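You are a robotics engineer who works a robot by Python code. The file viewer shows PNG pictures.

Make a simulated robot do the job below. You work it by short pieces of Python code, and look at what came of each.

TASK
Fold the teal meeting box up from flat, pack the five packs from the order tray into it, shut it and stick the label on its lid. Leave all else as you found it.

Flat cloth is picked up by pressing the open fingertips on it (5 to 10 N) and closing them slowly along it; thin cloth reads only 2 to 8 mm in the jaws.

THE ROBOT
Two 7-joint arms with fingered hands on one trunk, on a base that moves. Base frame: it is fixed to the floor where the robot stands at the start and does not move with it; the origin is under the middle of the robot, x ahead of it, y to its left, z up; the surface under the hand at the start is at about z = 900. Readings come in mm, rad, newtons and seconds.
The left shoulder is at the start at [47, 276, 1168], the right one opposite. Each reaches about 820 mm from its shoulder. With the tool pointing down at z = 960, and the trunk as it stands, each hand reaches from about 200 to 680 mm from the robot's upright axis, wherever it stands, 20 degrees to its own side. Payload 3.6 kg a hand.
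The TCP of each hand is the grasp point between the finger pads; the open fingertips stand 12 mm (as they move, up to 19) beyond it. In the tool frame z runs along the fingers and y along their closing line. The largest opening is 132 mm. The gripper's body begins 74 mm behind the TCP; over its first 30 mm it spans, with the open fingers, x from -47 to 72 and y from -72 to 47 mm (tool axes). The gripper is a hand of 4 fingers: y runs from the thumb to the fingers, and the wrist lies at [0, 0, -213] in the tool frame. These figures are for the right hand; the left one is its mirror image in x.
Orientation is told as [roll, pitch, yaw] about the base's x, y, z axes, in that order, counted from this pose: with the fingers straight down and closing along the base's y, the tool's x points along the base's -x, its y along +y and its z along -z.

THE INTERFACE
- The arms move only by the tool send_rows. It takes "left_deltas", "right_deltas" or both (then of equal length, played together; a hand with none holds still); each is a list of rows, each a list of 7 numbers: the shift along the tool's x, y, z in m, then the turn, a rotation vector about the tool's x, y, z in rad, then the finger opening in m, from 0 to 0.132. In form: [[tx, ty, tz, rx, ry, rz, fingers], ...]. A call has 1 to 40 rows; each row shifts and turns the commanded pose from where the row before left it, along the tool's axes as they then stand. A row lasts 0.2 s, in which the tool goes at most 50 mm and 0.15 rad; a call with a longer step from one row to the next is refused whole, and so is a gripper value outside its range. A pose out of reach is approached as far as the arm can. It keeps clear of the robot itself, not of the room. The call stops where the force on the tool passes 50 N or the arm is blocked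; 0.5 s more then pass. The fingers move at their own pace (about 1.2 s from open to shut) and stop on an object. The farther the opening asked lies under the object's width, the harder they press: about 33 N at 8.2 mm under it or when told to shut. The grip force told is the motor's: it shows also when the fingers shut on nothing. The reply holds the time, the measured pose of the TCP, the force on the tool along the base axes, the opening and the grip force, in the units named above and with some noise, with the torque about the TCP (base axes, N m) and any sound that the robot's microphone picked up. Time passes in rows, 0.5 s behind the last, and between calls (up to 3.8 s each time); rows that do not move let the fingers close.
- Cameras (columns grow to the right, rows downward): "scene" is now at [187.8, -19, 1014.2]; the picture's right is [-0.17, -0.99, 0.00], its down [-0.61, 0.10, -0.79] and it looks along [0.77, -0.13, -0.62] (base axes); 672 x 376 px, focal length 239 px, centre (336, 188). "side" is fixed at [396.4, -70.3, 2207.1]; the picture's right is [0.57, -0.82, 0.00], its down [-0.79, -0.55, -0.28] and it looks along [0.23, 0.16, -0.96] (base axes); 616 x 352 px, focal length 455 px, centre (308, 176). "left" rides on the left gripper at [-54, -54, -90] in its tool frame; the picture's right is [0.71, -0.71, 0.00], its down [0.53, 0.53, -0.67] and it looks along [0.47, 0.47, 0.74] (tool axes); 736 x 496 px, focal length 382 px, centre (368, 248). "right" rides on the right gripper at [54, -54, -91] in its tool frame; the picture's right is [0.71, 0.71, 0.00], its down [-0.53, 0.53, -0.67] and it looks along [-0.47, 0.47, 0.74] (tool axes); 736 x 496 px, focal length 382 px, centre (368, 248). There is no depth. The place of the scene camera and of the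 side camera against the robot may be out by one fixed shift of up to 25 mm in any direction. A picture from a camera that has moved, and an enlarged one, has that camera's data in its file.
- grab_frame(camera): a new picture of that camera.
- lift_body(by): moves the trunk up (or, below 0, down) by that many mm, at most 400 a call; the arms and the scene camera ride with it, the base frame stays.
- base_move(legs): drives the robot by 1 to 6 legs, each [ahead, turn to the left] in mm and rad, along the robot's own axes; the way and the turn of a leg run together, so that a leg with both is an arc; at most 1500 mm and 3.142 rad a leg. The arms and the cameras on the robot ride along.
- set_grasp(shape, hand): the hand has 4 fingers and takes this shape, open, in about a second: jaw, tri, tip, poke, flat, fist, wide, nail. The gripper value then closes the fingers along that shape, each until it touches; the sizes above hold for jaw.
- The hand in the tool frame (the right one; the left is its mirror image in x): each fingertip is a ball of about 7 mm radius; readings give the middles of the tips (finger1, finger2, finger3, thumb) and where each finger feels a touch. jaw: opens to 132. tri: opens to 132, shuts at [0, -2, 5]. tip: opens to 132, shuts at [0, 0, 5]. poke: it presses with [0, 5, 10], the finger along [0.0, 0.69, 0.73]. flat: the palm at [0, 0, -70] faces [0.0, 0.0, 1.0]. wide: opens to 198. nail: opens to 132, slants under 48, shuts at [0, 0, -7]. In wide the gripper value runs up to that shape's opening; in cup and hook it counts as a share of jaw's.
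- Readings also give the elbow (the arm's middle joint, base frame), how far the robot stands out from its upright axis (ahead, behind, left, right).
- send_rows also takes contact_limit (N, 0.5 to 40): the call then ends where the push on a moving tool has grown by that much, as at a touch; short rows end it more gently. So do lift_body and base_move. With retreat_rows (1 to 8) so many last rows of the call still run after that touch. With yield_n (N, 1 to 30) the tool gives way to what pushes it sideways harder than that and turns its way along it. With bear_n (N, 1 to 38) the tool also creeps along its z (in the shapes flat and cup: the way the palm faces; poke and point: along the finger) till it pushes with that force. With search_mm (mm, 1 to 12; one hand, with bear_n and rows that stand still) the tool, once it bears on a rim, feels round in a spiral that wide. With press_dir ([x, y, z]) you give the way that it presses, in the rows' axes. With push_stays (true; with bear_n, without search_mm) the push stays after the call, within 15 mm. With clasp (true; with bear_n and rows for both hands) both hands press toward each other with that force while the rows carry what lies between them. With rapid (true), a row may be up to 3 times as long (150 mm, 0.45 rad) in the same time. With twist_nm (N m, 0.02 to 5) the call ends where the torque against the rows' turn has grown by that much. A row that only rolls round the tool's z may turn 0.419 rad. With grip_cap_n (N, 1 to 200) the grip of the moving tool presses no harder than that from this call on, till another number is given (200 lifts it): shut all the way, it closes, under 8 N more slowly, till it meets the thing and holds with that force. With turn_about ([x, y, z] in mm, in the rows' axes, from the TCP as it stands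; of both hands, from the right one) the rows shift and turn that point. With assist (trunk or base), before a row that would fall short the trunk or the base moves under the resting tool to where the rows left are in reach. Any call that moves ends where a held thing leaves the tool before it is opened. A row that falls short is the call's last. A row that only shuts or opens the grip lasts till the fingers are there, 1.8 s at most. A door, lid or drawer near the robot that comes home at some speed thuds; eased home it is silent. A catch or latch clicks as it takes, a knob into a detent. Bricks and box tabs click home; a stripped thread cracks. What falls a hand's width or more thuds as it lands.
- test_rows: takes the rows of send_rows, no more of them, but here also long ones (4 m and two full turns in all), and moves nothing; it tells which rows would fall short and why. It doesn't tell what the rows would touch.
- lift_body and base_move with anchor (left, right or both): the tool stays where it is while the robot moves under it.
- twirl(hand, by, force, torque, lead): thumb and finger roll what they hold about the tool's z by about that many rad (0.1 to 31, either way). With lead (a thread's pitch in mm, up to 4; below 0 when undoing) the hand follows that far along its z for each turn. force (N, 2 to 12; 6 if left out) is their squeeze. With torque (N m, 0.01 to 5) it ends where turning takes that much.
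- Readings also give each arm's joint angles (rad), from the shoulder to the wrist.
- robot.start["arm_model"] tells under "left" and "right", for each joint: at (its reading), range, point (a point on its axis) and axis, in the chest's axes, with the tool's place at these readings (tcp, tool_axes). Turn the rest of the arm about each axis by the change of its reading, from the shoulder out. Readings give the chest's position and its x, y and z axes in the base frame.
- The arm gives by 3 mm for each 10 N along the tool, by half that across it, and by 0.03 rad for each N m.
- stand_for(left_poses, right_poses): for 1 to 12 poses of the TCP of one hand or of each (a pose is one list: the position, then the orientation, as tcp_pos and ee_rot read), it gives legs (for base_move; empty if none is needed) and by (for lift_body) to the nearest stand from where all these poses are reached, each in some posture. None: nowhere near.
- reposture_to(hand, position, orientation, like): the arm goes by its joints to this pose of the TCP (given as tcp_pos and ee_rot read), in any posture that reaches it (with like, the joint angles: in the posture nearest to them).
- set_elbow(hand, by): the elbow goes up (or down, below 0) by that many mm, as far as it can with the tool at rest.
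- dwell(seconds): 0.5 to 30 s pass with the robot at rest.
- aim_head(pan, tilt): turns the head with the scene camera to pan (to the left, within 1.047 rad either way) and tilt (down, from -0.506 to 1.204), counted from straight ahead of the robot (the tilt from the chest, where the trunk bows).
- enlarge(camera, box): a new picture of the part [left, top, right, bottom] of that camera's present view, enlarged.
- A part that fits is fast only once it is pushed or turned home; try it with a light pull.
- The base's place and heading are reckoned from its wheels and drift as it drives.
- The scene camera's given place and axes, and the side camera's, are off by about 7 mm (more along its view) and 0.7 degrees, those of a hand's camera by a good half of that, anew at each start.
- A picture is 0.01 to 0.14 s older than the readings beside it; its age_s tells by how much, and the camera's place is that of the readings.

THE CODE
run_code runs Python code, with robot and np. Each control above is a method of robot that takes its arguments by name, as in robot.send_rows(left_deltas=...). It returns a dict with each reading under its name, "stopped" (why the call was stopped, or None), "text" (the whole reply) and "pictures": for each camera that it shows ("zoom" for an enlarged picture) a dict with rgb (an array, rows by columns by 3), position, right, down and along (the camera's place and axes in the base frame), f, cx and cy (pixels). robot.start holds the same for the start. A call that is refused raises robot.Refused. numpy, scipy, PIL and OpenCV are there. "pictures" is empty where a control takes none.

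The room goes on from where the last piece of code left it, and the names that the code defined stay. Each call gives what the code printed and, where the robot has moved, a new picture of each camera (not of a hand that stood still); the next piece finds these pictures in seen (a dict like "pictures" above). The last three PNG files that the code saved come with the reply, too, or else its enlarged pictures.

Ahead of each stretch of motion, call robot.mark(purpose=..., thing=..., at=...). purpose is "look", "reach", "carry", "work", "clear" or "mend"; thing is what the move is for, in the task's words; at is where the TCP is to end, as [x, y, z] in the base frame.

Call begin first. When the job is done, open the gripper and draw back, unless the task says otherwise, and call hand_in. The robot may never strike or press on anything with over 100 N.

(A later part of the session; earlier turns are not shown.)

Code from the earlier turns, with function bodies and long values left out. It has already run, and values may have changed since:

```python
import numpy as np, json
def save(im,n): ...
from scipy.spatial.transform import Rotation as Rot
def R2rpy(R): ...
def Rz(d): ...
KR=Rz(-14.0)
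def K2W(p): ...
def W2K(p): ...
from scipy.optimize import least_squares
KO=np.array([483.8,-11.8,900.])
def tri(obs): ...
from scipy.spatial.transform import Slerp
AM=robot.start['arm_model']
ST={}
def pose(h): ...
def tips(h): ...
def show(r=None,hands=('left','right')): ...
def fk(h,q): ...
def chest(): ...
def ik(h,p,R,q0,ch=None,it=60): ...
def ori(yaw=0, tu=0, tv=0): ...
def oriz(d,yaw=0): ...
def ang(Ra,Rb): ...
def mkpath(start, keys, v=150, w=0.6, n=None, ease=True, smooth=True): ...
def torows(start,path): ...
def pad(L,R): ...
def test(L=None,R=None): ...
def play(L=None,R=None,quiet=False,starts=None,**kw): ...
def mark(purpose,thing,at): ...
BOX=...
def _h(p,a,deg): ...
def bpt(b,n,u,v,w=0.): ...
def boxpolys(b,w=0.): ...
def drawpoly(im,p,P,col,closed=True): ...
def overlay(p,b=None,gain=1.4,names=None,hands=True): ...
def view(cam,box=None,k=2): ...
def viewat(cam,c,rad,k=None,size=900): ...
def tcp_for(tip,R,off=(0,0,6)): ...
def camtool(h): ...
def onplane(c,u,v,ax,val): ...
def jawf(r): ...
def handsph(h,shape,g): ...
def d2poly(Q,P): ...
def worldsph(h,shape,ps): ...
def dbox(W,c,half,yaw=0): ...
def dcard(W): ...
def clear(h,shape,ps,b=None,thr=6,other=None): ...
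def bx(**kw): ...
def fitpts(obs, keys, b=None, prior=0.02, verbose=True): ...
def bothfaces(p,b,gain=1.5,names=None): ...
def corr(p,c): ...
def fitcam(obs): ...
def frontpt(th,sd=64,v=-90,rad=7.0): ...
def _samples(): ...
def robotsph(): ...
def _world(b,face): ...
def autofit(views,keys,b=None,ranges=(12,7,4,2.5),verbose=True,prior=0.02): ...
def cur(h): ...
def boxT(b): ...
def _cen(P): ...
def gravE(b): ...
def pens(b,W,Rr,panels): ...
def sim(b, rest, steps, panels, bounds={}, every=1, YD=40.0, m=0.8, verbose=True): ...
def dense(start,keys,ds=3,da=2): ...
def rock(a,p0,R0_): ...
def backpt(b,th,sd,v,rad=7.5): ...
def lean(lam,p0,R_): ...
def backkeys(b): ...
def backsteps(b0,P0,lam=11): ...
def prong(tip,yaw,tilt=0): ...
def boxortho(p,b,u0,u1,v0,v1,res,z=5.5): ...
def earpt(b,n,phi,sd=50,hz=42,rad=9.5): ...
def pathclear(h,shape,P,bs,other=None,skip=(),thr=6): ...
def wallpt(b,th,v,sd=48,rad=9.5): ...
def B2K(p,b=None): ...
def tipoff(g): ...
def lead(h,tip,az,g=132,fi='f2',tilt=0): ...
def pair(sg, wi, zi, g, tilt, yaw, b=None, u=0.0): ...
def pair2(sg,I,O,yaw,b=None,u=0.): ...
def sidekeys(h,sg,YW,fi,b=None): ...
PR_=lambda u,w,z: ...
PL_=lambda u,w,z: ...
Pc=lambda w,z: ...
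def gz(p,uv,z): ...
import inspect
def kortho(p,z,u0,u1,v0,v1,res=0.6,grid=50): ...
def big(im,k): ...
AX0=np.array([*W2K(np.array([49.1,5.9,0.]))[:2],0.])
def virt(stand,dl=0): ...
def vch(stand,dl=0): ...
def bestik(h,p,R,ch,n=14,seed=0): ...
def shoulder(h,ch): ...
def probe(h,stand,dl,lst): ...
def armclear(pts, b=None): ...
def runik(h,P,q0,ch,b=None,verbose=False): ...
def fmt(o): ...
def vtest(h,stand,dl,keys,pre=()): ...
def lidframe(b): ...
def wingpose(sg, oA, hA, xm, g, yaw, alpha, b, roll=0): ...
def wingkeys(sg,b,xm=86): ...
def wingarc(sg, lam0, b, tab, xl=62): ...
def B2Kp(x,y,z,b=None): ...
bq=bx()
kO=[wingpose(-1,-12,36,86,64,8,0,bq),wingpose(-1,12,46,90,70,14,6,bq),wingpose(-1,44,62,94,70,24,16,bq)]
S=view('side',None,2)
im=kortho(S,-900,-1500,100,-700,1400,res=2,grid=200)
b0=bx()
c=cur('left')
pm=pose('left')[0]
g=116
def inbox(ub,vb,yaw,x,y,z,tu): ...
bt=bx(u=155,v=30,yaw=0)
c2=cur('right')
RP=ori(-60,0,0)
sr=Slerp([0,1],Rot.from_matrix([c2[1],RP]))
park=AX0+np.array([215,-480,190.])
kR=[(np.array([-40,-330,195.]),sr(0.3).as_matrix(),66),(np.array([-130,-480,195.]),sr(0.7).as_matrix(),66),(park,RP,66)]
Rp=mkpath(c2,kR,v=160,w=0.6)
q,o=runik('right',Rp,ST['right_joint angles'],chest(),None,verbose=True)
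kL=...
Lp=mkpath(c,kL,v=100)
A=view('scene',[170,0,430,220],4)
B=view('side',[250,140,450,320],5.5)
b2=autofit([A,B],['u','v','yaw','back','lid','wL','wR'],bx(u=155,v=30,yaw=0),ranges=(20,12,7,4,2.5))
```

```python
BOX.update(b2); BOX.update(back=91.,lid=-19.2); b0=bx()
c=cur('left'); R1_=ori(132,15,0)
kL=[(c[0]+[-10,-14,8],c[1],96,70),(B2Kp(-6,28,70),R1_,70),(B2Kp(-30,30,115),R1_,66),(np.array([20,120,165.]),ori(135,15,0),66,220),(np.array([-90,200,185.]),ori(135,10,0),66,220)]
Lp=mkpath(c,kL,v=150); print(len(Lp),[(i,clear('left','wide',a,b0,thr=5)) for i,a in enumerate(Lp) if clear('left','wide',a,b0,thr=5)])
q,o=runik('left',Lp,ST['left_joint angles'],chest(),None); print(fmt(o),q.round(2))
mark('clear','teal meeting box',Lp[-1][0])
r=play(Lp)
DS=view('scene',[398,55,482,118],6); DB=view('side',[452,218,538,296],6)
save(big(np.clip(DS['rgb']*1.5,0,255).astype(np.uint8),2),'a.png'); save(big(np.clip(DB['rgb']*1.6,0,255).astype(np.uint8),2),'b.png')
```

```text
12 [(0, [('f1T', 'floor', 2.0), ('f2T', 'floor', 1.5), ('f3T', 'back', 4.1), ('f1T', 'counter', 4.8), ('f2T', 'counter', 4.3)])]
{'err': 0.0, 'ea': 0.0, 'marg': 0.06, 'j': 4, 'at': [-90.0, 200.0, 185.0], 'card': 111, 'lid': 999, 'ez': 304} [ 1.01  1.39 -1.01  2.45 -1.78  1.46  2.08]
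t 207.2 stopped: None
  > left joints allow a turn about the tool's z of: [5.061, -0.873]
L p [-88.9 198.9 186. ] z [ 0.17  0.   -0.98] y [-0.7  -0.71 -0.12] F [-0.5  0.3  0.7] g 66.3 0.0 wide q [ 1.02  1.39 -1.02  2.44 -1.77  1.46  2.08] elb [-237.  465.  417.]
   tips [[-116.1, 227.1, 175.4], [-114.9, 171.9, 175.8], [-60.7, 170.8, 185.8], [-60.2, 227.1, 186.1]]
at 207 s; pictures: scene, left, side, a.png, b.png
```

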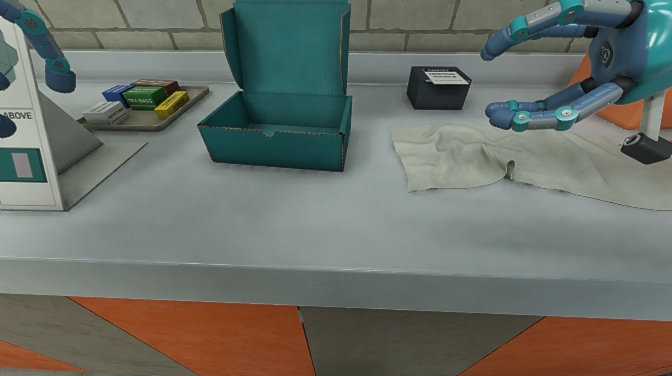

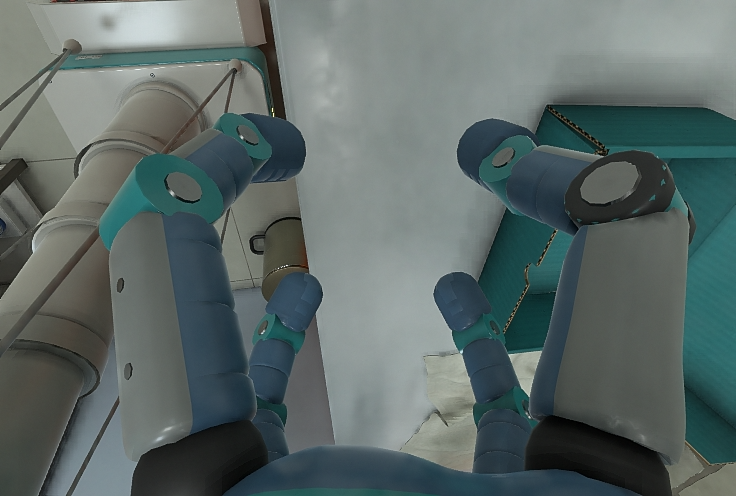

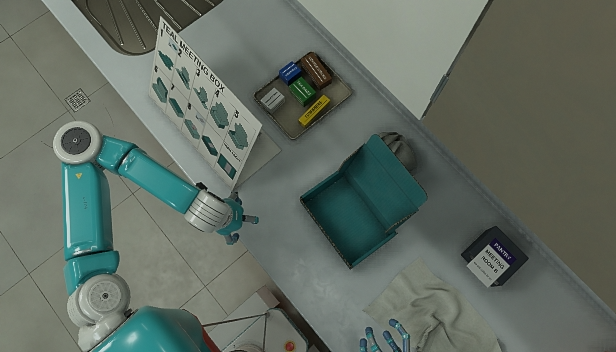

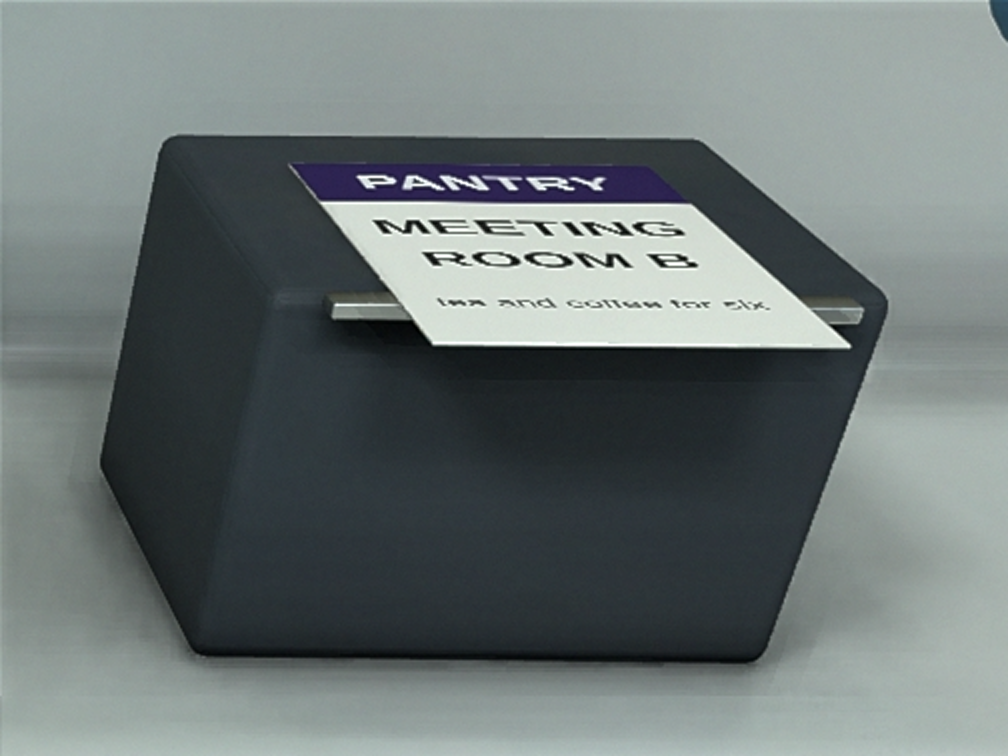

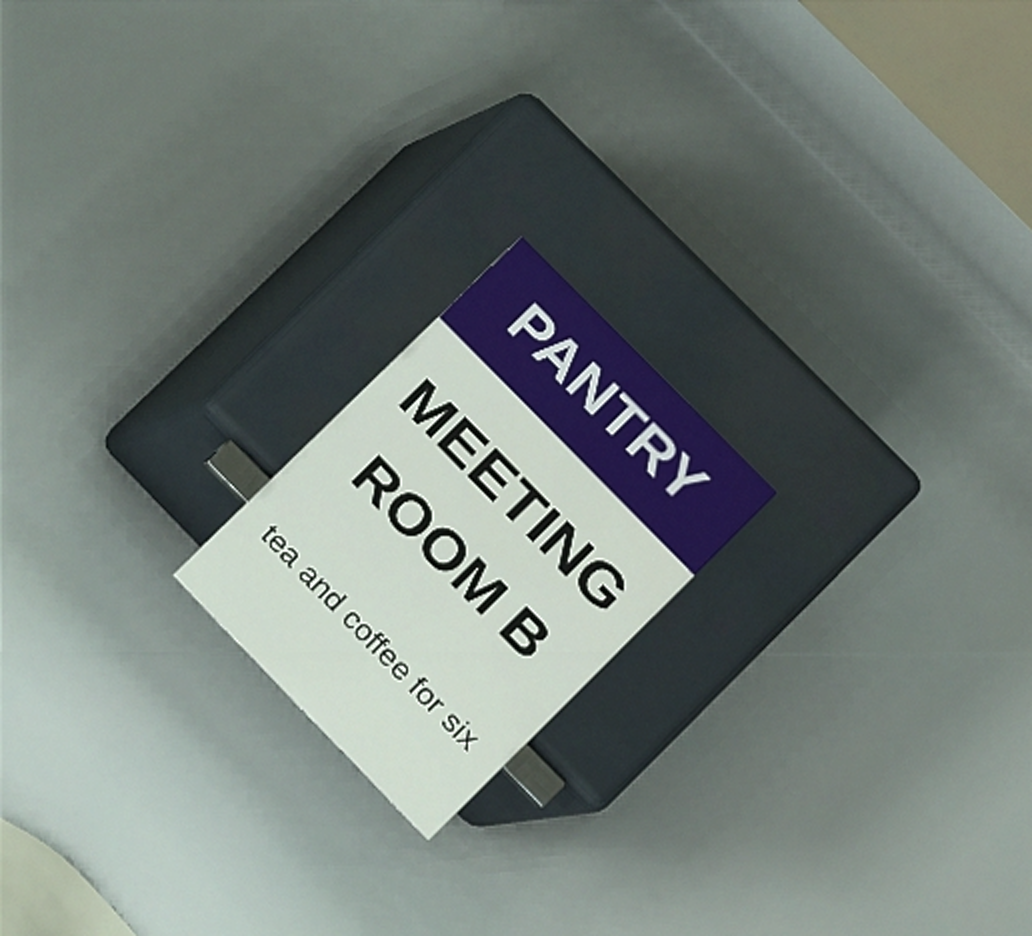

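```python
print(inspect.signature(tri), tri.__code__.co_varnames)
def tri2(obs):
    A_=np.zeros((3,3)); b_=np.zeros(3); rays=[]
    for p,uv in obs:
        d=np.array(p['along'])+np.array(p['right'])*(uv[0]-p['cx'])/p['f']+np.array(p['down'])*(uv[1]-p['cy'])/p['f']; d/=np.linalg.norm(d); o=np.array(p['position']); M=np.eye(3)-np.outer(d,d); A_+=M; b_+=M@o; rays.append((o,M))
    X=np.linalg.solve(A_,b_); return W2K(X),[round(float(np.linalg.norm(M@(X-o))),1) for o,M in rays]
LAB={}
for nm,a,b_ in[('NL',(433,345),(174,575)),('NR',(852,347),(428,840)),('FL',(290,163),(522,237)),('FR',(648,166),(776,493)),('barL',(331,310),(206,461)),('barR',(862,313),(542,805))]:
    X,e=tri2([(DS,np.array(a)/2),(DB,np.array(b_)/2)]); LAB[nm]=X; print(nm,X.round(1),e)
A=view('scene',[170,0,430,220],4); B=view('side',[280,120,450,290],6)
b2=autofit([A,B],['u','v','yaw','front','back','lid','wL','wR'],bx()); BOX.update(b2)
TS=view('scene',[70,68,220,140],6); TB=view('side',[245,42,362,146],6); REF={'A':A,'B':B,'TS':TS,'TB':TB,'full':view('side',None,2),'fullS':view('scene',None,2)}
save(big(np.clip(TS['rgb']*1.4,0,255).astype(np.uint8),1.6),'a.png'); save(big(np.clip(TB['rgb']*1.6,0,255).astype(np.uint8),2),'b.png'); save(overlay(A,BOX,gain=1.5),'c.png')
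```

```text
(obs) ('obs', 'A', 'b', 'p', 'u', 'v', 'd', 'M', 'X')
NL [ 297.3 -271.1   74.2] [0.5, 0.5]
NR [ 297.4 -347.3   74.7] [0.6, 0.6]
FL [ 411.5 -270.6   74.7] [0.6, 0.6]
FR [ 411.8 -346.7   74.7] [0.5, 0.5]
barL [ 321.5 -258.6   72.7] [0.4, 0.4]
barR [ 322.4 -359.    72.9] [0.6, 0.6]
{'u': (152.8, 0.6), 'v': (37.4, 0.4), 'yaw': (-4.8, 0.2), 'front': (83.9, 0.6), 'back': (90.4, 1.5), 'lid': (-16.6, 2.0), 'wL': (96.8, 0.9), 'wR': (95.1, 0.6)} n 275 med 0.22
at 207 s; pictures: a.png, b.png, c.png
```

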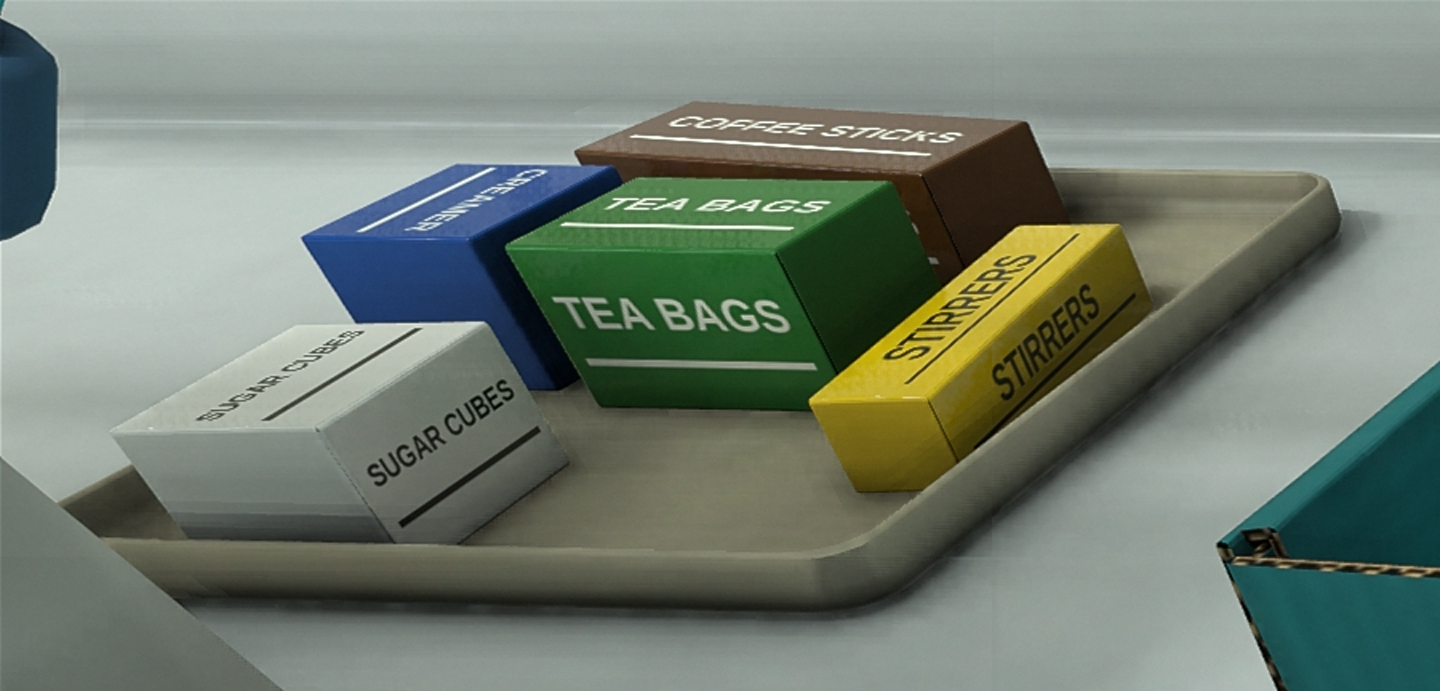

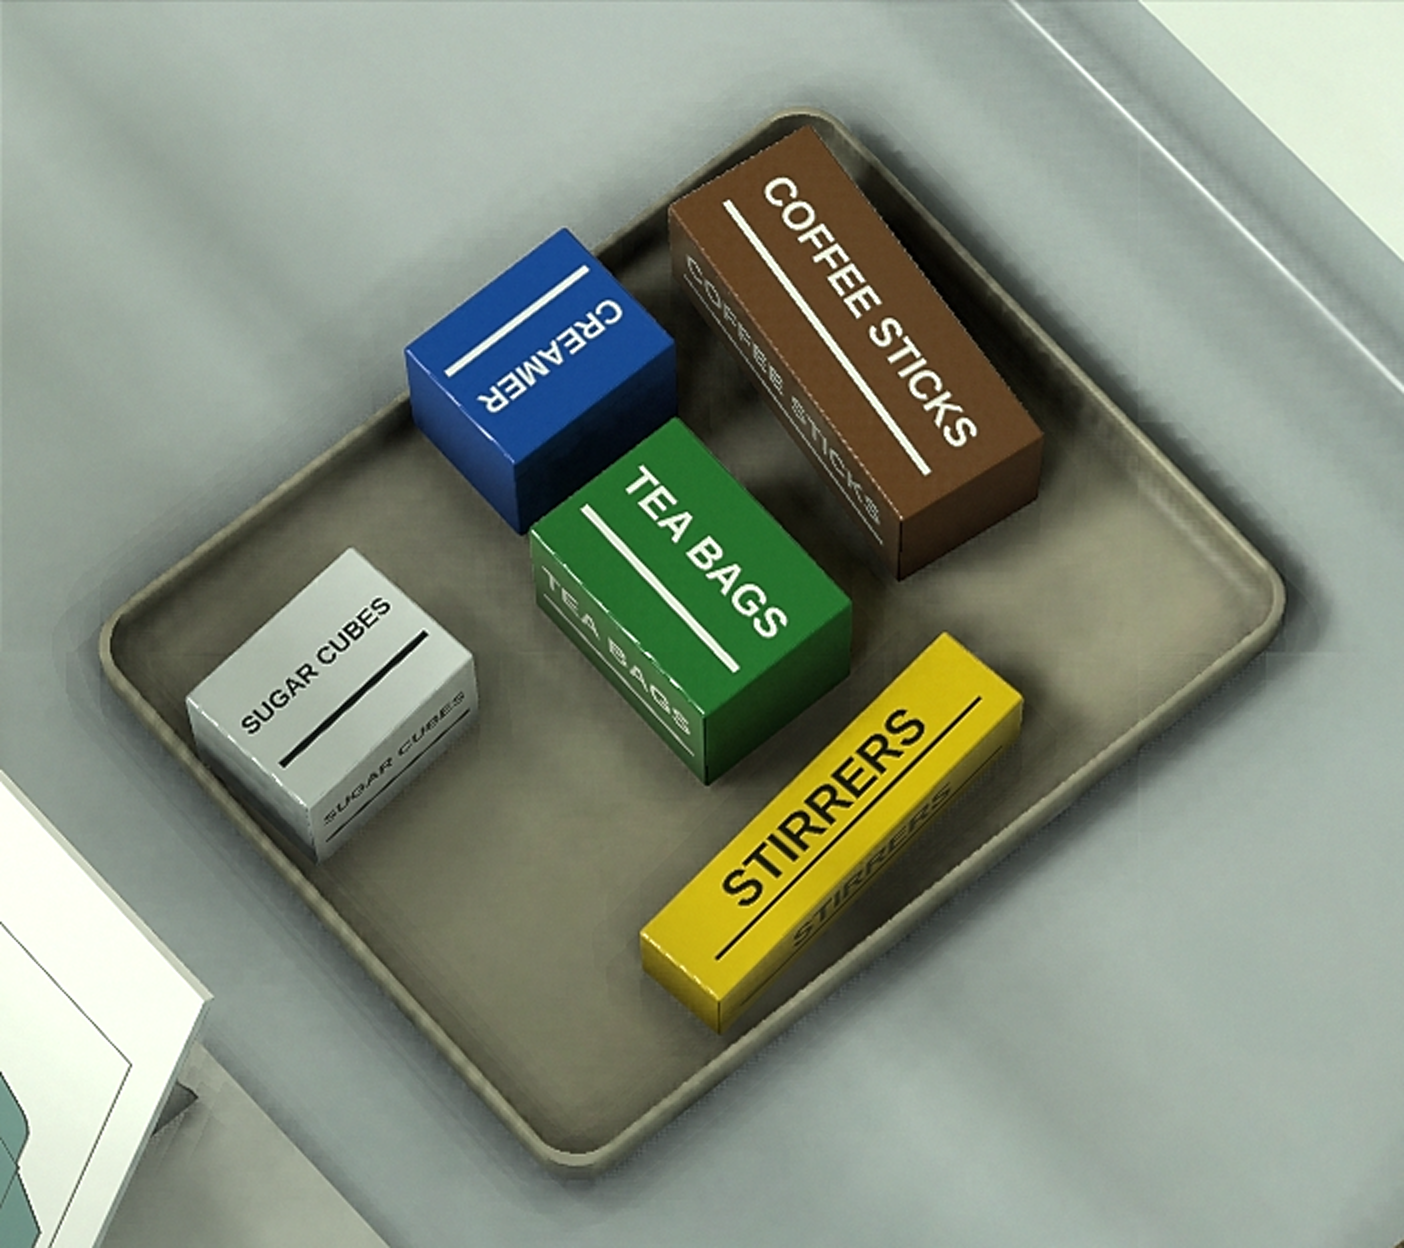

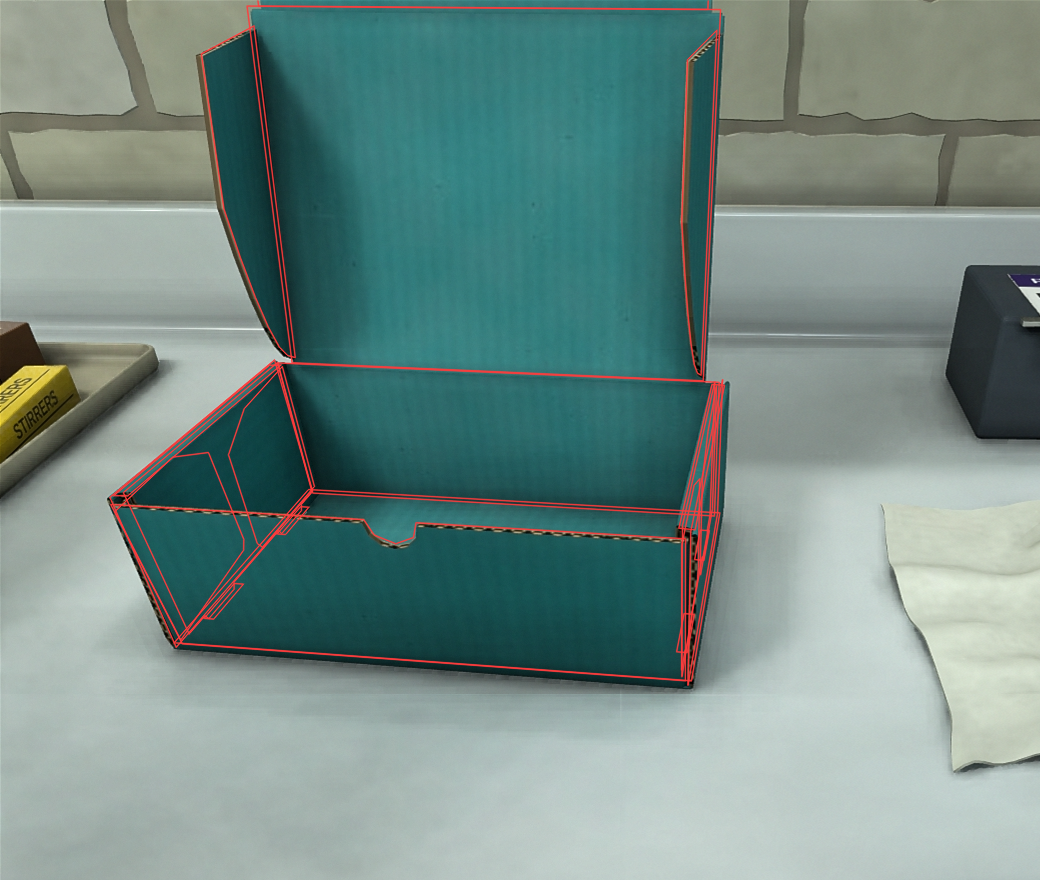

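```python
px={'sugar':([(112,433),(320,429),(485,322),(297,325)],[(186,698),(311,806),(475,655),(351,547)]),
'tea':([(506,246),(777,251),(892,181),(637,178)],[(530,526),(706,709),(852,602),(677,417)]),
'creamer':([(302,237),(471,238),(613,167),(457,164)],[(405,350),(513,462),(675,340),(567,228)]),
'coffee':([(576,151),(922,175),(1027,122),(695,101)],[(668,208),(901,515),(1043,434),(810,127)]),
'stir':([(809,399),(930,400),(1119,224),(1017,225)],[(641,935),(720,1003),(1023,697),(946,632)])}
PK2={}
for n,(a,b_) in px.items():
    X=[tri2([(TS,np.array(p)/1.6),(TB,np.array(q)/2)]) for p,q in zip(a,b_)]; P=np.array([x[0] for x in X])
    e1=(P[3]-P[0]+P[2]-P[1])/2; e2=(P[0]-P[1]+P[3]-P[2])/2
    an=(np.degrees(np.arctan2(e1[1],e1[0]))*np.linalg.norm(e1)+(np.degrees(np.arctan2(e2[1],e2[0]))-90)*np.linalg.norm(e2))/(np.linalg.norm(e1)+np.linalg.norm(e2))
    PK2[n]=dict(c=P.mean(0),a=float(np.linalg.norm(e1)),b=float(np.linalg.norm(e2)),ang=float(an)); print(n,P.mean(0).round(1),round(PK2[n]['a'],1),round(PK2[n]['b'],1),round(an,1),[x[1][0] for x in X],P[:,2].round(1))
print('floor z', [tri2([(TS,np.array(p)/1.6),(TB,np.array(q)/2)])[0].round(1) for p,q in[((568,464),(480,712)),((601,406),(538,604)),((958,462),(719,1034))]])
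def legs_path(legs,start=(AX0[0],AX0[1],0.),n=12):
    x,y,t=start; t=np.radians(t); out=[(x,y,np.degrees(t))]
    for d,a in legs:
        for i in range(n):
            x+=d/n*np.cos(t+a/n/2); y+=d/n*np.sin(t+a/n/2); t+=a/n; out.append((x,y,np.degrees(t)))
    return np.array(out)
def cabclear(P):
    C=np.array([[250,222],[250,-222],[-255,222],[-255,-222]]); t=np.radians(P[:,2])
    return -87-(P[:,:1]+np.cos(t)[:,None]*C[:,0]-np.sin(t)[:,None]*C[:,1]).max(1)
for legs in([[-55,0.5],[0,0.75],[300,-0.06]],[[-70,0.7],[0,0.55],[310,-0.06]],[[-70,0.7],[0,0.6],[315,-0.11]]):
    P=legs_path(legs); print(legs,P[-1].round(1),cabclear(P).min().round(1),cabclear(P)[-1].round(1))
```

```text
sugar [228.6 460.8  39.2] 58.7 43.8 5.2 [0.6, 0.2, 0.2, 0.7] [39.2 38.7 39.4 39.7]
tea [316.9 422.3  45.2] 47.8 68.7 -0.6 [0.7, 0.8, 0.6, 0.4] [45.2 44.5 45.5 45.4]
creamer [328.6 495.8  43.4] 54.3 43.1 0.2 [0.7, 1.0, 0.4, 0.4] [43.6 43.6 43.1 43.4]
coffee [397.1 450.1  38. ] 43.6 107.4 -7.3 [1.0, 0.9, 0.6, 0.6] [38.4 37.2 37.9 38.5]
stir [303.6 351.7  27.4] 114.9 26.9 6.5 [0.4, 0.4, 0.4, 0.3] [28.  26.7 27.2 27.7]
floor z [array([260.5, 442.8,   3.2]), array([292. , 456. ,   4.3]), array([246.2, 330.5,  12.1])]
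[[-55, 0.5], [0, 0.75], [300, -0.06]] [-375.7  180.2   68.2] -10.3 -10.3
[[-70, 0.7], [0, 0.55], [310, -0.06]] [-384.   179.6   68.2] -2.0 -2.0
[[-70, 0.7], [0, 0.6], [315, -0.11]] [-389.7  186.8   68.2] 3.7 3.7
at 207 s; pictures: none, as the robot has not moved
```

```python
PK=PK2
park=AX0+np.array([275,-520,215.]); RP=ori(-70)
qP,e,ea,pts=ik('right',park,RP,[0.5,1.2,-0.8,2.1,1.4,-1.5,-0.5]); print(qP.round(2),e,pts[3].round(0))
legs=[[-60,0.5],[0,0.85],[300,-0.12]]; P=legs_path(legs); print(P[-1].round(1),cabclear(P).min().round(1))
worst=[]
for s_ in P:
    A_=np.array([s_[0],s_[1],0]); Rm=Rz(s_[2]); T=lambda X:A_+(np.array(X)-AX0)@Rm.T
    worst.append((round(s_[2]),clear('right','wide',(T(park),Rm@RP,66),BOX,thr=40),np.round(armclear(T(pts),BOX))))
for w in worst[-14::2]: print(w)
# joint-space path from the present posture
q0=np.array(ST['right_joint angles']); cp,cR=chest()
for t in np.linspace(0,1,9):
    pp,RR,pt,ax=fk('right',q0+(qP-q0)*t); ps=(cp+cR@pp,cR@RR,66); print(ps[0].round(0),ps[1][:,2].round(2),clear('right','wide',ps,BOX,thr=40))
```

```text
[ 0.14  2.27 -0.61  2.12  2.07 -0.92 -0.19] 0.01160853078466012 [-389. -619.  592.]
[-400.5  185.4   70.5] 20.7
(73, [], array([310., 192.]))
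(77, [], array([261., 198.]))
(76, [], array([231., 188.]))
(74, [('f3d', 'wL', 38.2)], array([208., 180.]))
(73, [], array([191., 175.]))
(72, [], array([179., 177.]))
(71, [('f2T', 'CARD', 27.0)], array([174., 185.]))
[  -5. -230.  177.] [ 0.27  0.89 -0.38] []
[  28. -295.  168.] [ 0.46  0.77 -0.44] []
[  39. -370.  156.] [ 0.58  0.61 -0.54] []
[  30. -444.  148.] [ 0.61  0.44 -0.66] []
[   4. -510.  146.] [ 0.57  0.29 -0.77] []
[ -33. -562.  153.] [ 0.47  0.17 -0.86] []
[ -74. -595.  168.] [ 0.34  0.08 -0.94] []
[-114. -611.  190.] [ 0.18  0.03 -0.98] []
[-151. -608.  215.] [ 0.  0. -1.] []
at 207 s; pictures: none, as the robot has not moved
```

```python
def ikz(h,p,R,q0,ez,ch=None):
    cp,cR=ch or chest(); lo,hi=np.array(AM[h]['range']).T
    def f(q):
        pp,RR,pt,ax=fk(h,q); return np.r_[(cp+cR@pp-p),200*Rot.from_matrix(R@(cR@RR).T).as_rotvec(),0.1*((cp+cR@pt[3])[2]-ez),0.05*(q-np.array(q0))]
    r=least_squares(f,np.clip(q0,lo+.01,hi-.01),bounds=(lo,hi)); pp,RR,pt,ax=fk(h,r.x); return r.x,np.linalg.norm(r.fun[:6]),pt@cR.T+cp
for ez in(300,340,380):
    qP,e,pts=ikz('right',park,RP,[0.2,1.1,-0.3,2.1,1.4,-1.6,-0.5],ez); print(qP.round(2),round(e,2),pts[3].round(0))
park=AX0+np.array([270,-535,185.])
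qP,e,pts=ikz('right',park,RP,[0.2,1.1,-0.3,2.1,1.4,-1.6,-0.5],345); print(qP.round(2),round(e,2),pts[3].round(0))
for s_ in P[-16::2]:
    A_=np.array([s_[0],s_[1],0]); Rm=Rz(s_[2]); T=lambda X:A_+(np.array(X)-AX0)@Rm.T
    print(round(s_[2]),T(park).round(0),clear('right','wide',(T(park),Rm@RP,66),BOX,thr=30),np.round(armclear(T(pts),BOX)))
for t in np.linspace(0,1,9):
    pp,RR,pt,ax=fk('right',q0+(qP-q0)*t); ps=(cp+cR@pp,cR@RR,66); print(ps[0].round(0),ps[1][:,2].round(2),clear('right','wide',ps,BOX,thr=40))
```

```text
[-0.17  1.24  0.49  2.11  1.44 -2.01  0.  ] 0.15 [-408. -671.  310.]
[-0.25  1.33  0.49  2.1   1.5  -1.89  0.01] 0.0 [-418. -678.  340.]
[-0.38  1.46  0.51  2.09  1.57 -1.74  0.02] 0.0 [-427. -683.  380.]
[-0.36  1.34  0.47  2.07  1.45 -1.77 -0.05] 0.0 [-435. -678.  345.]
65 [115. -82. 185.] [('f3m', 'wR', 21.9)] [383. 153.]
73 [106.   2. 185.] [] [303. 145.]
77 [105.  62. 185.] [] [249. 132.]
76 [119.  99. 185.] [] [221. 120.]
74 [135. 136. 185.] [('f3d', 'wL', 15.3)] [196. 108.]
73 [151. 172. 185.] [] [176.  96.]
72 [167. 208. 185.] [] [162.  86.]
71 [185. 243. 185.] [] [155.  85.]
[  -5. -230.  177.] [ 0.27  0.89 -0.38] []
[  32. -247.  171.] [ 0.44  0.79 -0.43] []
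[  58. -285.  163.] [ 0.55  0.66 -0.51] []
[  67. -339.  153.] [ 0.6   0.51 -0.62] []
[  56. -401.  143.] [ 0.58  0.36 -0.73] []
[  25. -465.  138.] [ 0.49  0.23 -0.84] []
[ -24. -527.  141.] [ 0.36  0.13 -0.93] []
[ -86. -580.  156.] [ 0.19  0.05 -0.98] []
[-156. -623.  185.] [ 0.  0. -1.] []
at 207 s; pictures: none, as the robot has not moved
```

```python
park=AX0+np.array([270,-535,200.])
qP,e,pts=ikz('right',park,RP,qP,360); print(qP.round(2),e)
mark('reach','sugar pack',park)
r=robot.reposture_to(hand='right',position=K2W(park).tolist(),orientation=[float(x) for x in R2rpy(KR@RP)],like=qP.tolist()); show(r,['right'])
if not r['stopped'] and np.linalg.norm(pose('right')[0]-park)<10:
    mark('reach','sugar pack',[105,2,200])
    r=robot.base_move(legs=[[-60,0.5],[0,0.85]]); show(r); print(r['robot x, y, heading'],r['stands out'])
```

```text
[-0.39  1.39  0.51  2.07  1.5  -1.76 -0.04] 1.2905155625131055e-06
t 211.4 stopped: None
R p [-155.6 -622.6  199.2] z [ 0. -0. -1.] y [0.94 0.34 0.  ] F [-0.3 -0.6  0.2] g 69.6 0.1 wide q [-0.4   1.4   0.52  2.07  1.51 -1.75 -0.04] elb [-436. -682.  365.]
   tips [[-169.7, -584.8, 193.9], [-118.0, -608.1, 194.6], [-141.8, -661.6, 193.9], [-194.5, -636.4, 194.0]]
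t 215.6 stopped: None
L p [-652.8  280.9  185.8] z [ 0.04  0.17 -0.98] y [ 0.54 -0.83 -0.12] F [-0.  -0.3 -0.2] g 66.4 0.0 wide q [ 1.02  1.39 -1.02  2.44 -1.78  1.45  2.08] elb [-944.  194.  417.]
   tips [[-686.2, 260.5, 175.2], [-632.0, 249.6, 175.6], [-619.2, 302.3, 185.6], [-674.0, 315.0, 185.9]]
R p [135.2  36.4 199.5] z [ 0.01  0.   -1.  ] y [-0.13  0.99  0.  ] F [ 0.4 -0.1  0.7] g 69.7 0.1 wide q [-0.4   1.4   0.51  2.07  1.51 -1.75 -0.04] elb [ 133. -250.  365.]
   tips [[95.2, 30.9, 194.2], [129.2, 76.3, 194.8], [176.2, 41.4, 194.2], [140.2, -4.6, 194.4]]
[30.0, -7.2, 1.114] [382.0, 256.0, 617.0, 655.0]
at 216 s; pictures: scene, right, left, side
```

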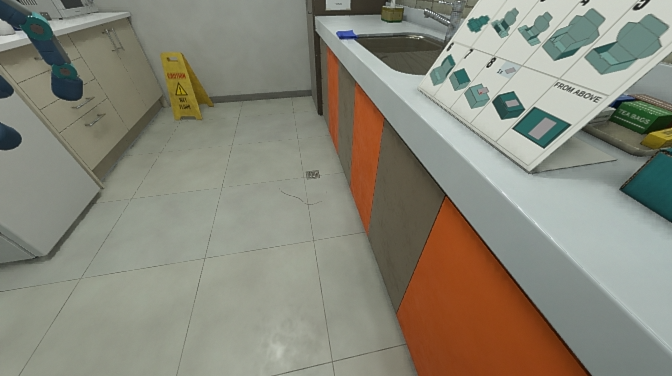

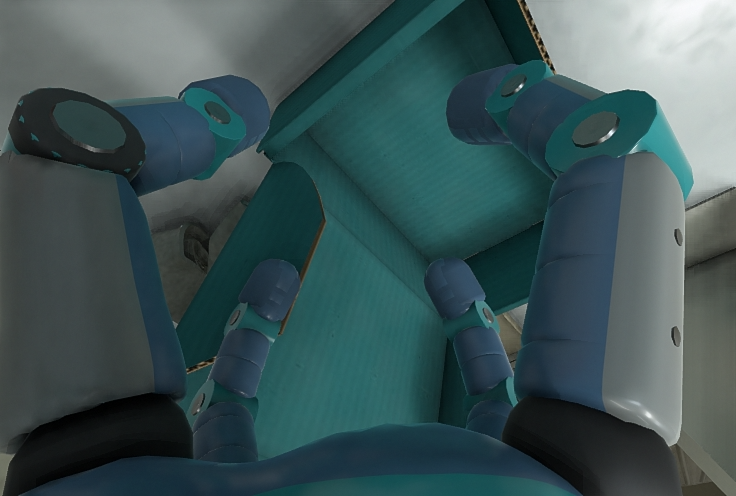

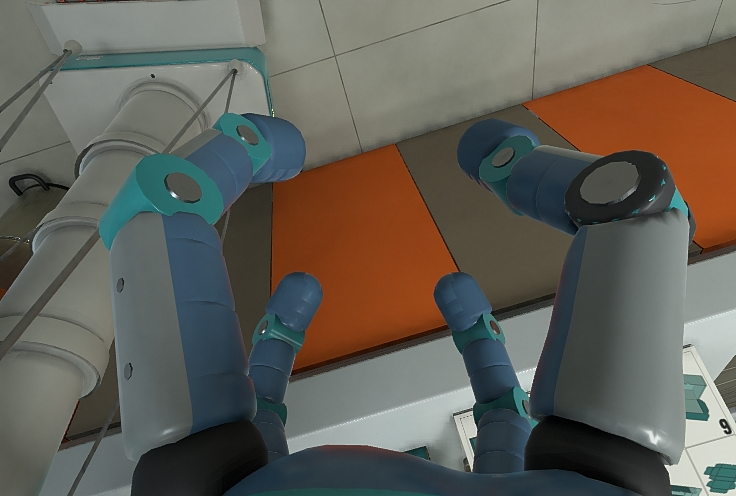

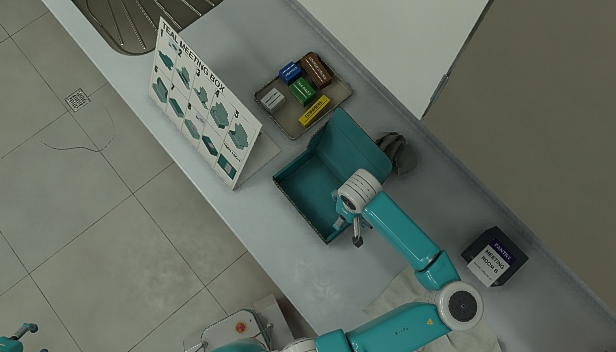

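```python
print(r['text'])
B=view('side',[235,85,420,265],6); Rv=view('right',None,2)
best=None
b2=autofit([B],['u','v','yaw'],bx(u=155,v=160,yaw=0),ranges=(30,20,12,7,4,2.5))
save(overlay(B,b2,gain=1.6),'a.png'); 
S=view('side',None,2); d=np.abs(S['rgb'].astype(int)-REF['full']['rgb'].astype(int)).sum(2); save(np.clip(d*3,0,255).astype(np.uint8),'b.png'); save(overlay(Rv,b2,gain=1.6),'c.png')
```

```text
time_s: 215.6
left_tcp_pos: [-81.6, 418.7, 1085.8]
left_ee_rot: [-0.124, 0.122, -2.829]
left_contact_force: [-0.1, -0.3, -0.2]
left_wrist_torque: [-0.02, -0.02, 0.01]
left_grip_width: 66.4
left_grasp_force: 0.0
left_shape: wide
left_fingertips: [[-40.2, 0.4, 5.7], [-0.2, 38.5, 5.5], [39.5, 0.2, 5.1], [0.0, -39.9, 4.9]]
left_joint angles: [1.016, 1.389, -1.021, 2.445, -1.777, 1.452, 2.077]
left_elbow: [-384.8, 404.8, 1316.9]
right_tcp_pos: [623.8, -9.2, 1099.5]
right_ee_rot: [0.001, -0.006, -0.114]
right_contact_force: [0.4, -0.2, 0.7]
right_wrist_torque: [-0.01, 0.04, -0.01]
right_grip_width: 69.7
right_grasp_force: 0.1
right_shape: wide
right_fingertips: [[40.4, -0.3, 5.1], [0.8, 40.3, 4.7], [-41.3, -0.4, 5.5], [0.4, -41.3, 5.1]]
right_joint angles: [-0.396, 1.4, 0.511, 2.073, 1.508, -1.747, -0.035]
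right_elbow: [552.3, -286.4, 1264.6]
trunk travel left (down, up): [-578.0, 98.0]
robot x, y, heading: [30.0, -7.2, 1.114]
stands out: [382.0, 256.0, 617.0, 655.0]
chest position: [26.6, -9.8, 1301.0]
chest axes: [[0.4449, 0.8956, -0.0019], [-0.8956, 0.4449, 0.0002], [0.001, 0.0016, 1.0]]
head pan, tilt: [0.051, 0.719]
{'u': (139.6, 0.4), 'v': (138.3, 0.4), 'yaw': (-0.6, 0.2)} n 133 med 0.27
at 216 s; pictures: a.png, b.png, c.png
```

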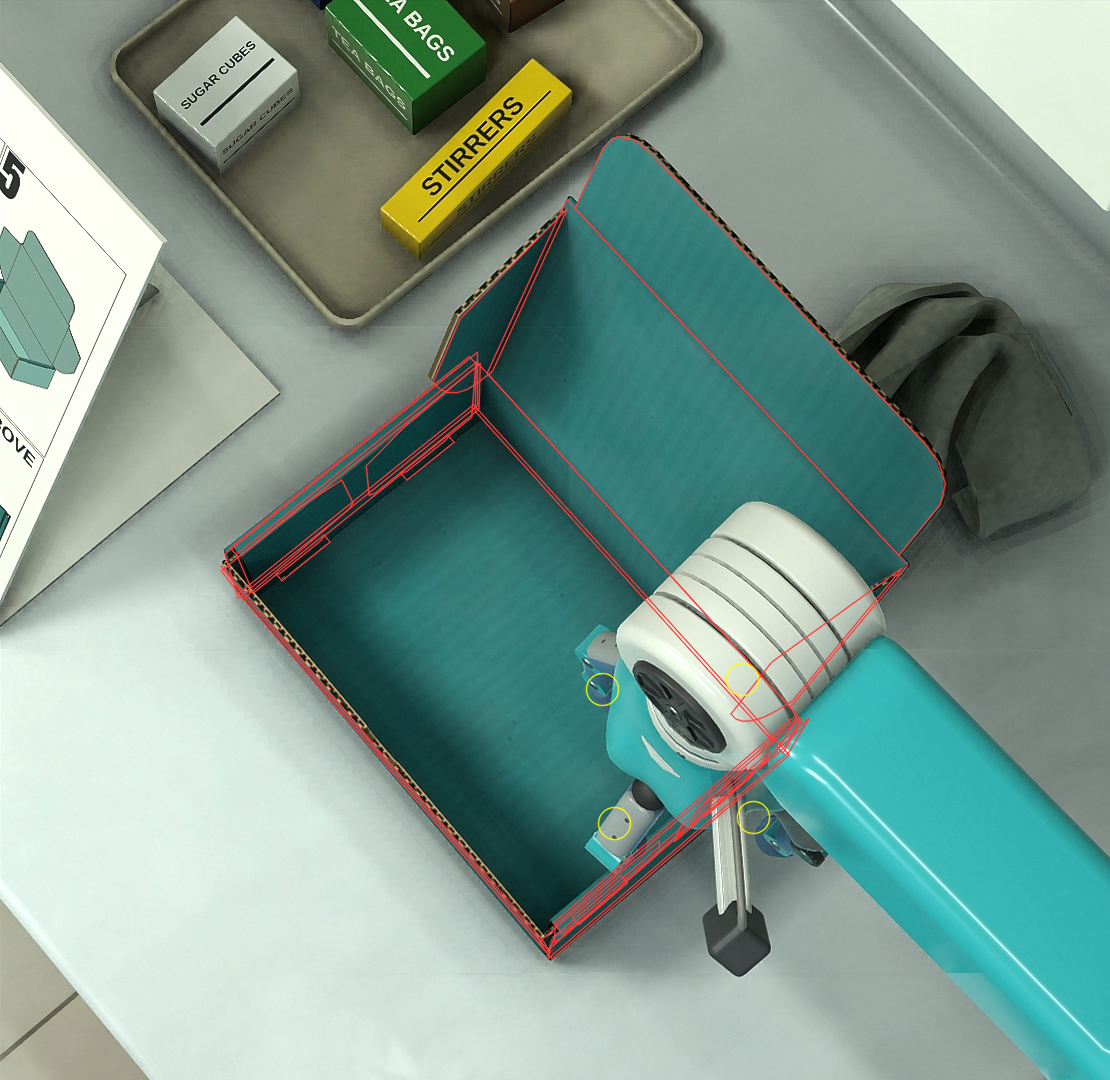

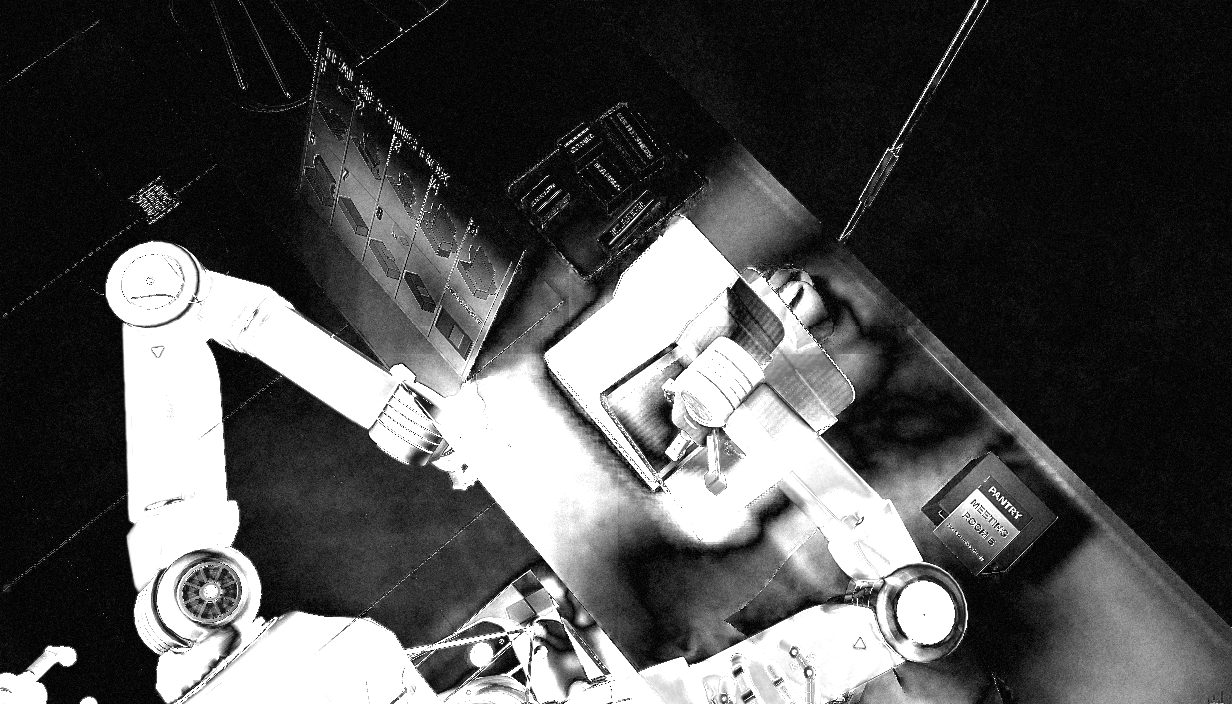

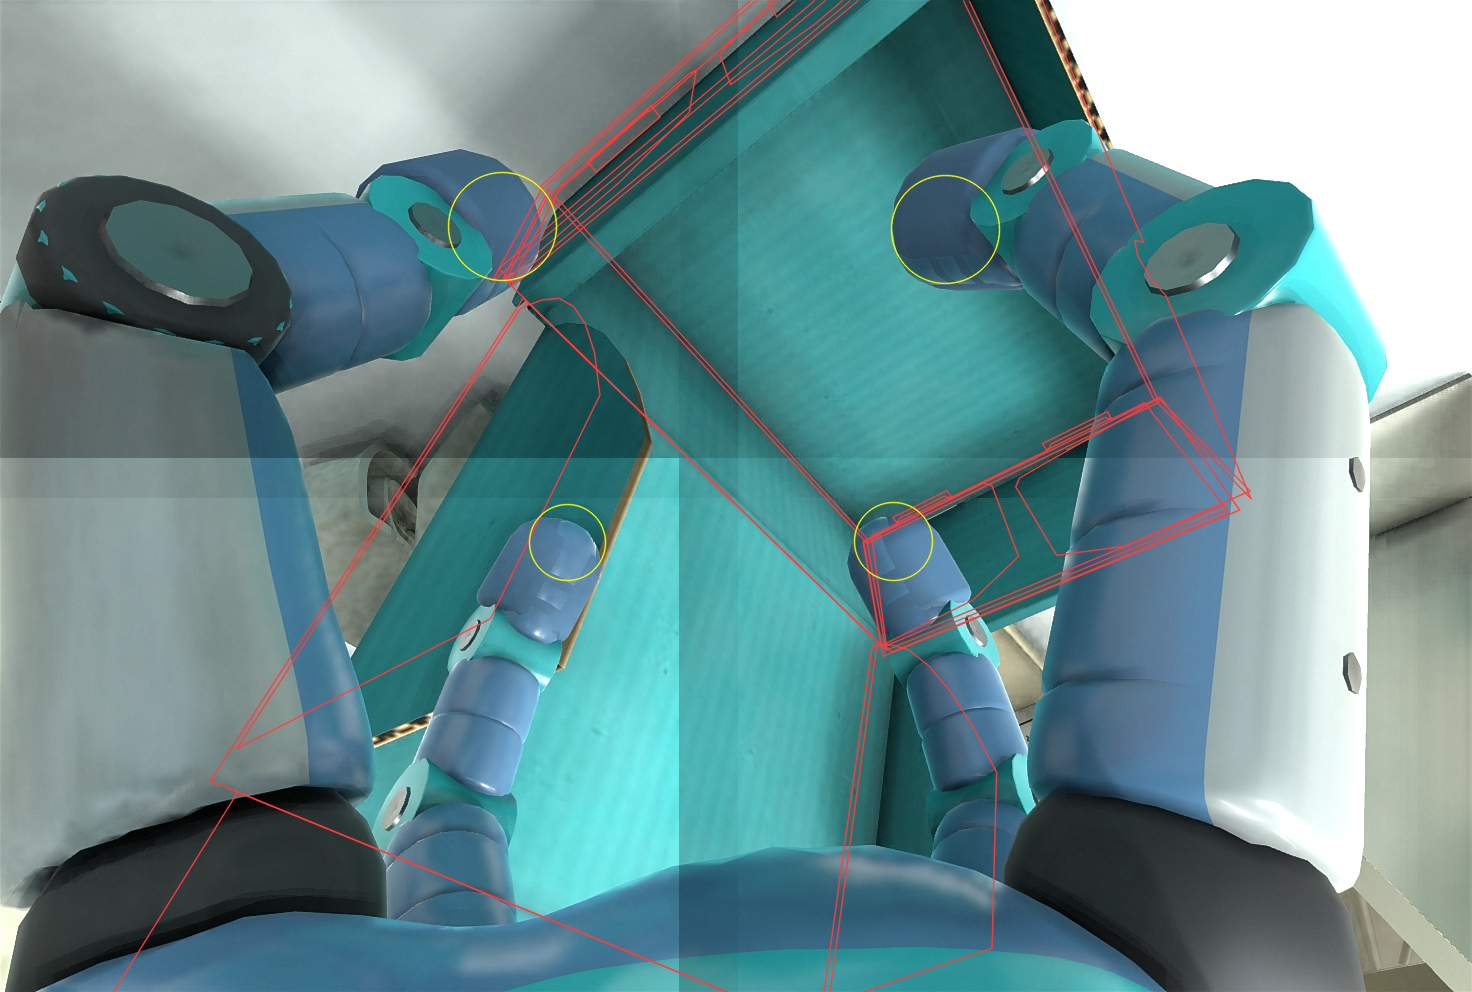

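```python
BOX.update(b2)
KO0,KR0=np.array(KO,float).copy(),np.array(KR).copy(); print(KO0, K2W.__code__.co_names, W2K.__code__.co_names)
ODO=np.zeros(3)
def setodo(o):
    # real place (K) = Rz(o[2]) @ reading (old K) + o[:2]
    global KO,KR,ODO
    ODO=np.array(o,float); Rm=Rz(ODO[2]); KR=KR0@Rm.T; KO=KO0-KR@np.array([ODO[0],ODO[1],0.])
def sidefix(p):
    q=dict(p); M=KR@KR0.T; q['position']=KO+M@(np.array(p['position'])-KO0)
    for k in('right','down','along'): q[k]=M@np.array(p[k])
    return q
_view0=globals().get('_view0',view)
def view(cam,box=None,k=2):
    p=_view0(cam,box,k)
    return sidefix(p) if cam=='side' else p
def addodo(du,dv,dth,C):
    # what reads as X really lies at Rz(dth)(X-C)+C+(du,dv)
    C=np.array([C[0],C[1],0.]); Rm=Rz(dth); t=Rm@(np.array([ODO[0],ODO[1],0.])-C)+C+[du,dv,0]; setodo([t[0],t[1],ODO[2]+dth])
def axis():
    x,y,t=ST['robot x, y, heading']; return np.r_[W2K(np.array([x,y,900.]))[:2],np.degrees(t-np.arctan2(KR[1,0],KR[0,0]))]
Sv=view('scene',None,2); im=np.clip(Sv['rgb']*1.2,0,255).astype(np.uint8).copy()
drawpoly(im,Sv,[(-117.7,v_,0.5) for v_ in range(-50,2400,100)],(255,0,0),closed=False)
drawpoly(im,Sv,[(-87,v_,-900) for v_ in range(300,2400,100)],(0,0,255),closed=False)
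drawpoly(im,Sv,[(-47,745,0.5),(-47,322,0.5),(148,324,0.5)],(255,0,255),closed=False)
for n,P_ in boxpolys(BOX).items(): drawpoly(im,Sv,P_,(255,60,60))
save(im,'a.png')
b3=autofit([Rv],['u','v','yaw'],bx(v=BOX['v']+12),ranges=(30,20,12,7,4,2.5)); save(overlay(Rv,b3,gain=1.6),'b.png'); print(axis())
```

```text
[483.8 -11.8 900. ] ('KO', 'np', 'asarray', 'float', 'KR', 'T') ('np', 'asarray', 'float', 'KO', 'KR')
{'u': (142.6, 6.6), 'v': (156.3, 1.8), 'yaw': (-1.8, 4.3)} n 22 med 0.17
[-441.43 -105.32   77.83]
at 216 s; pictures: a.png, b.png
```

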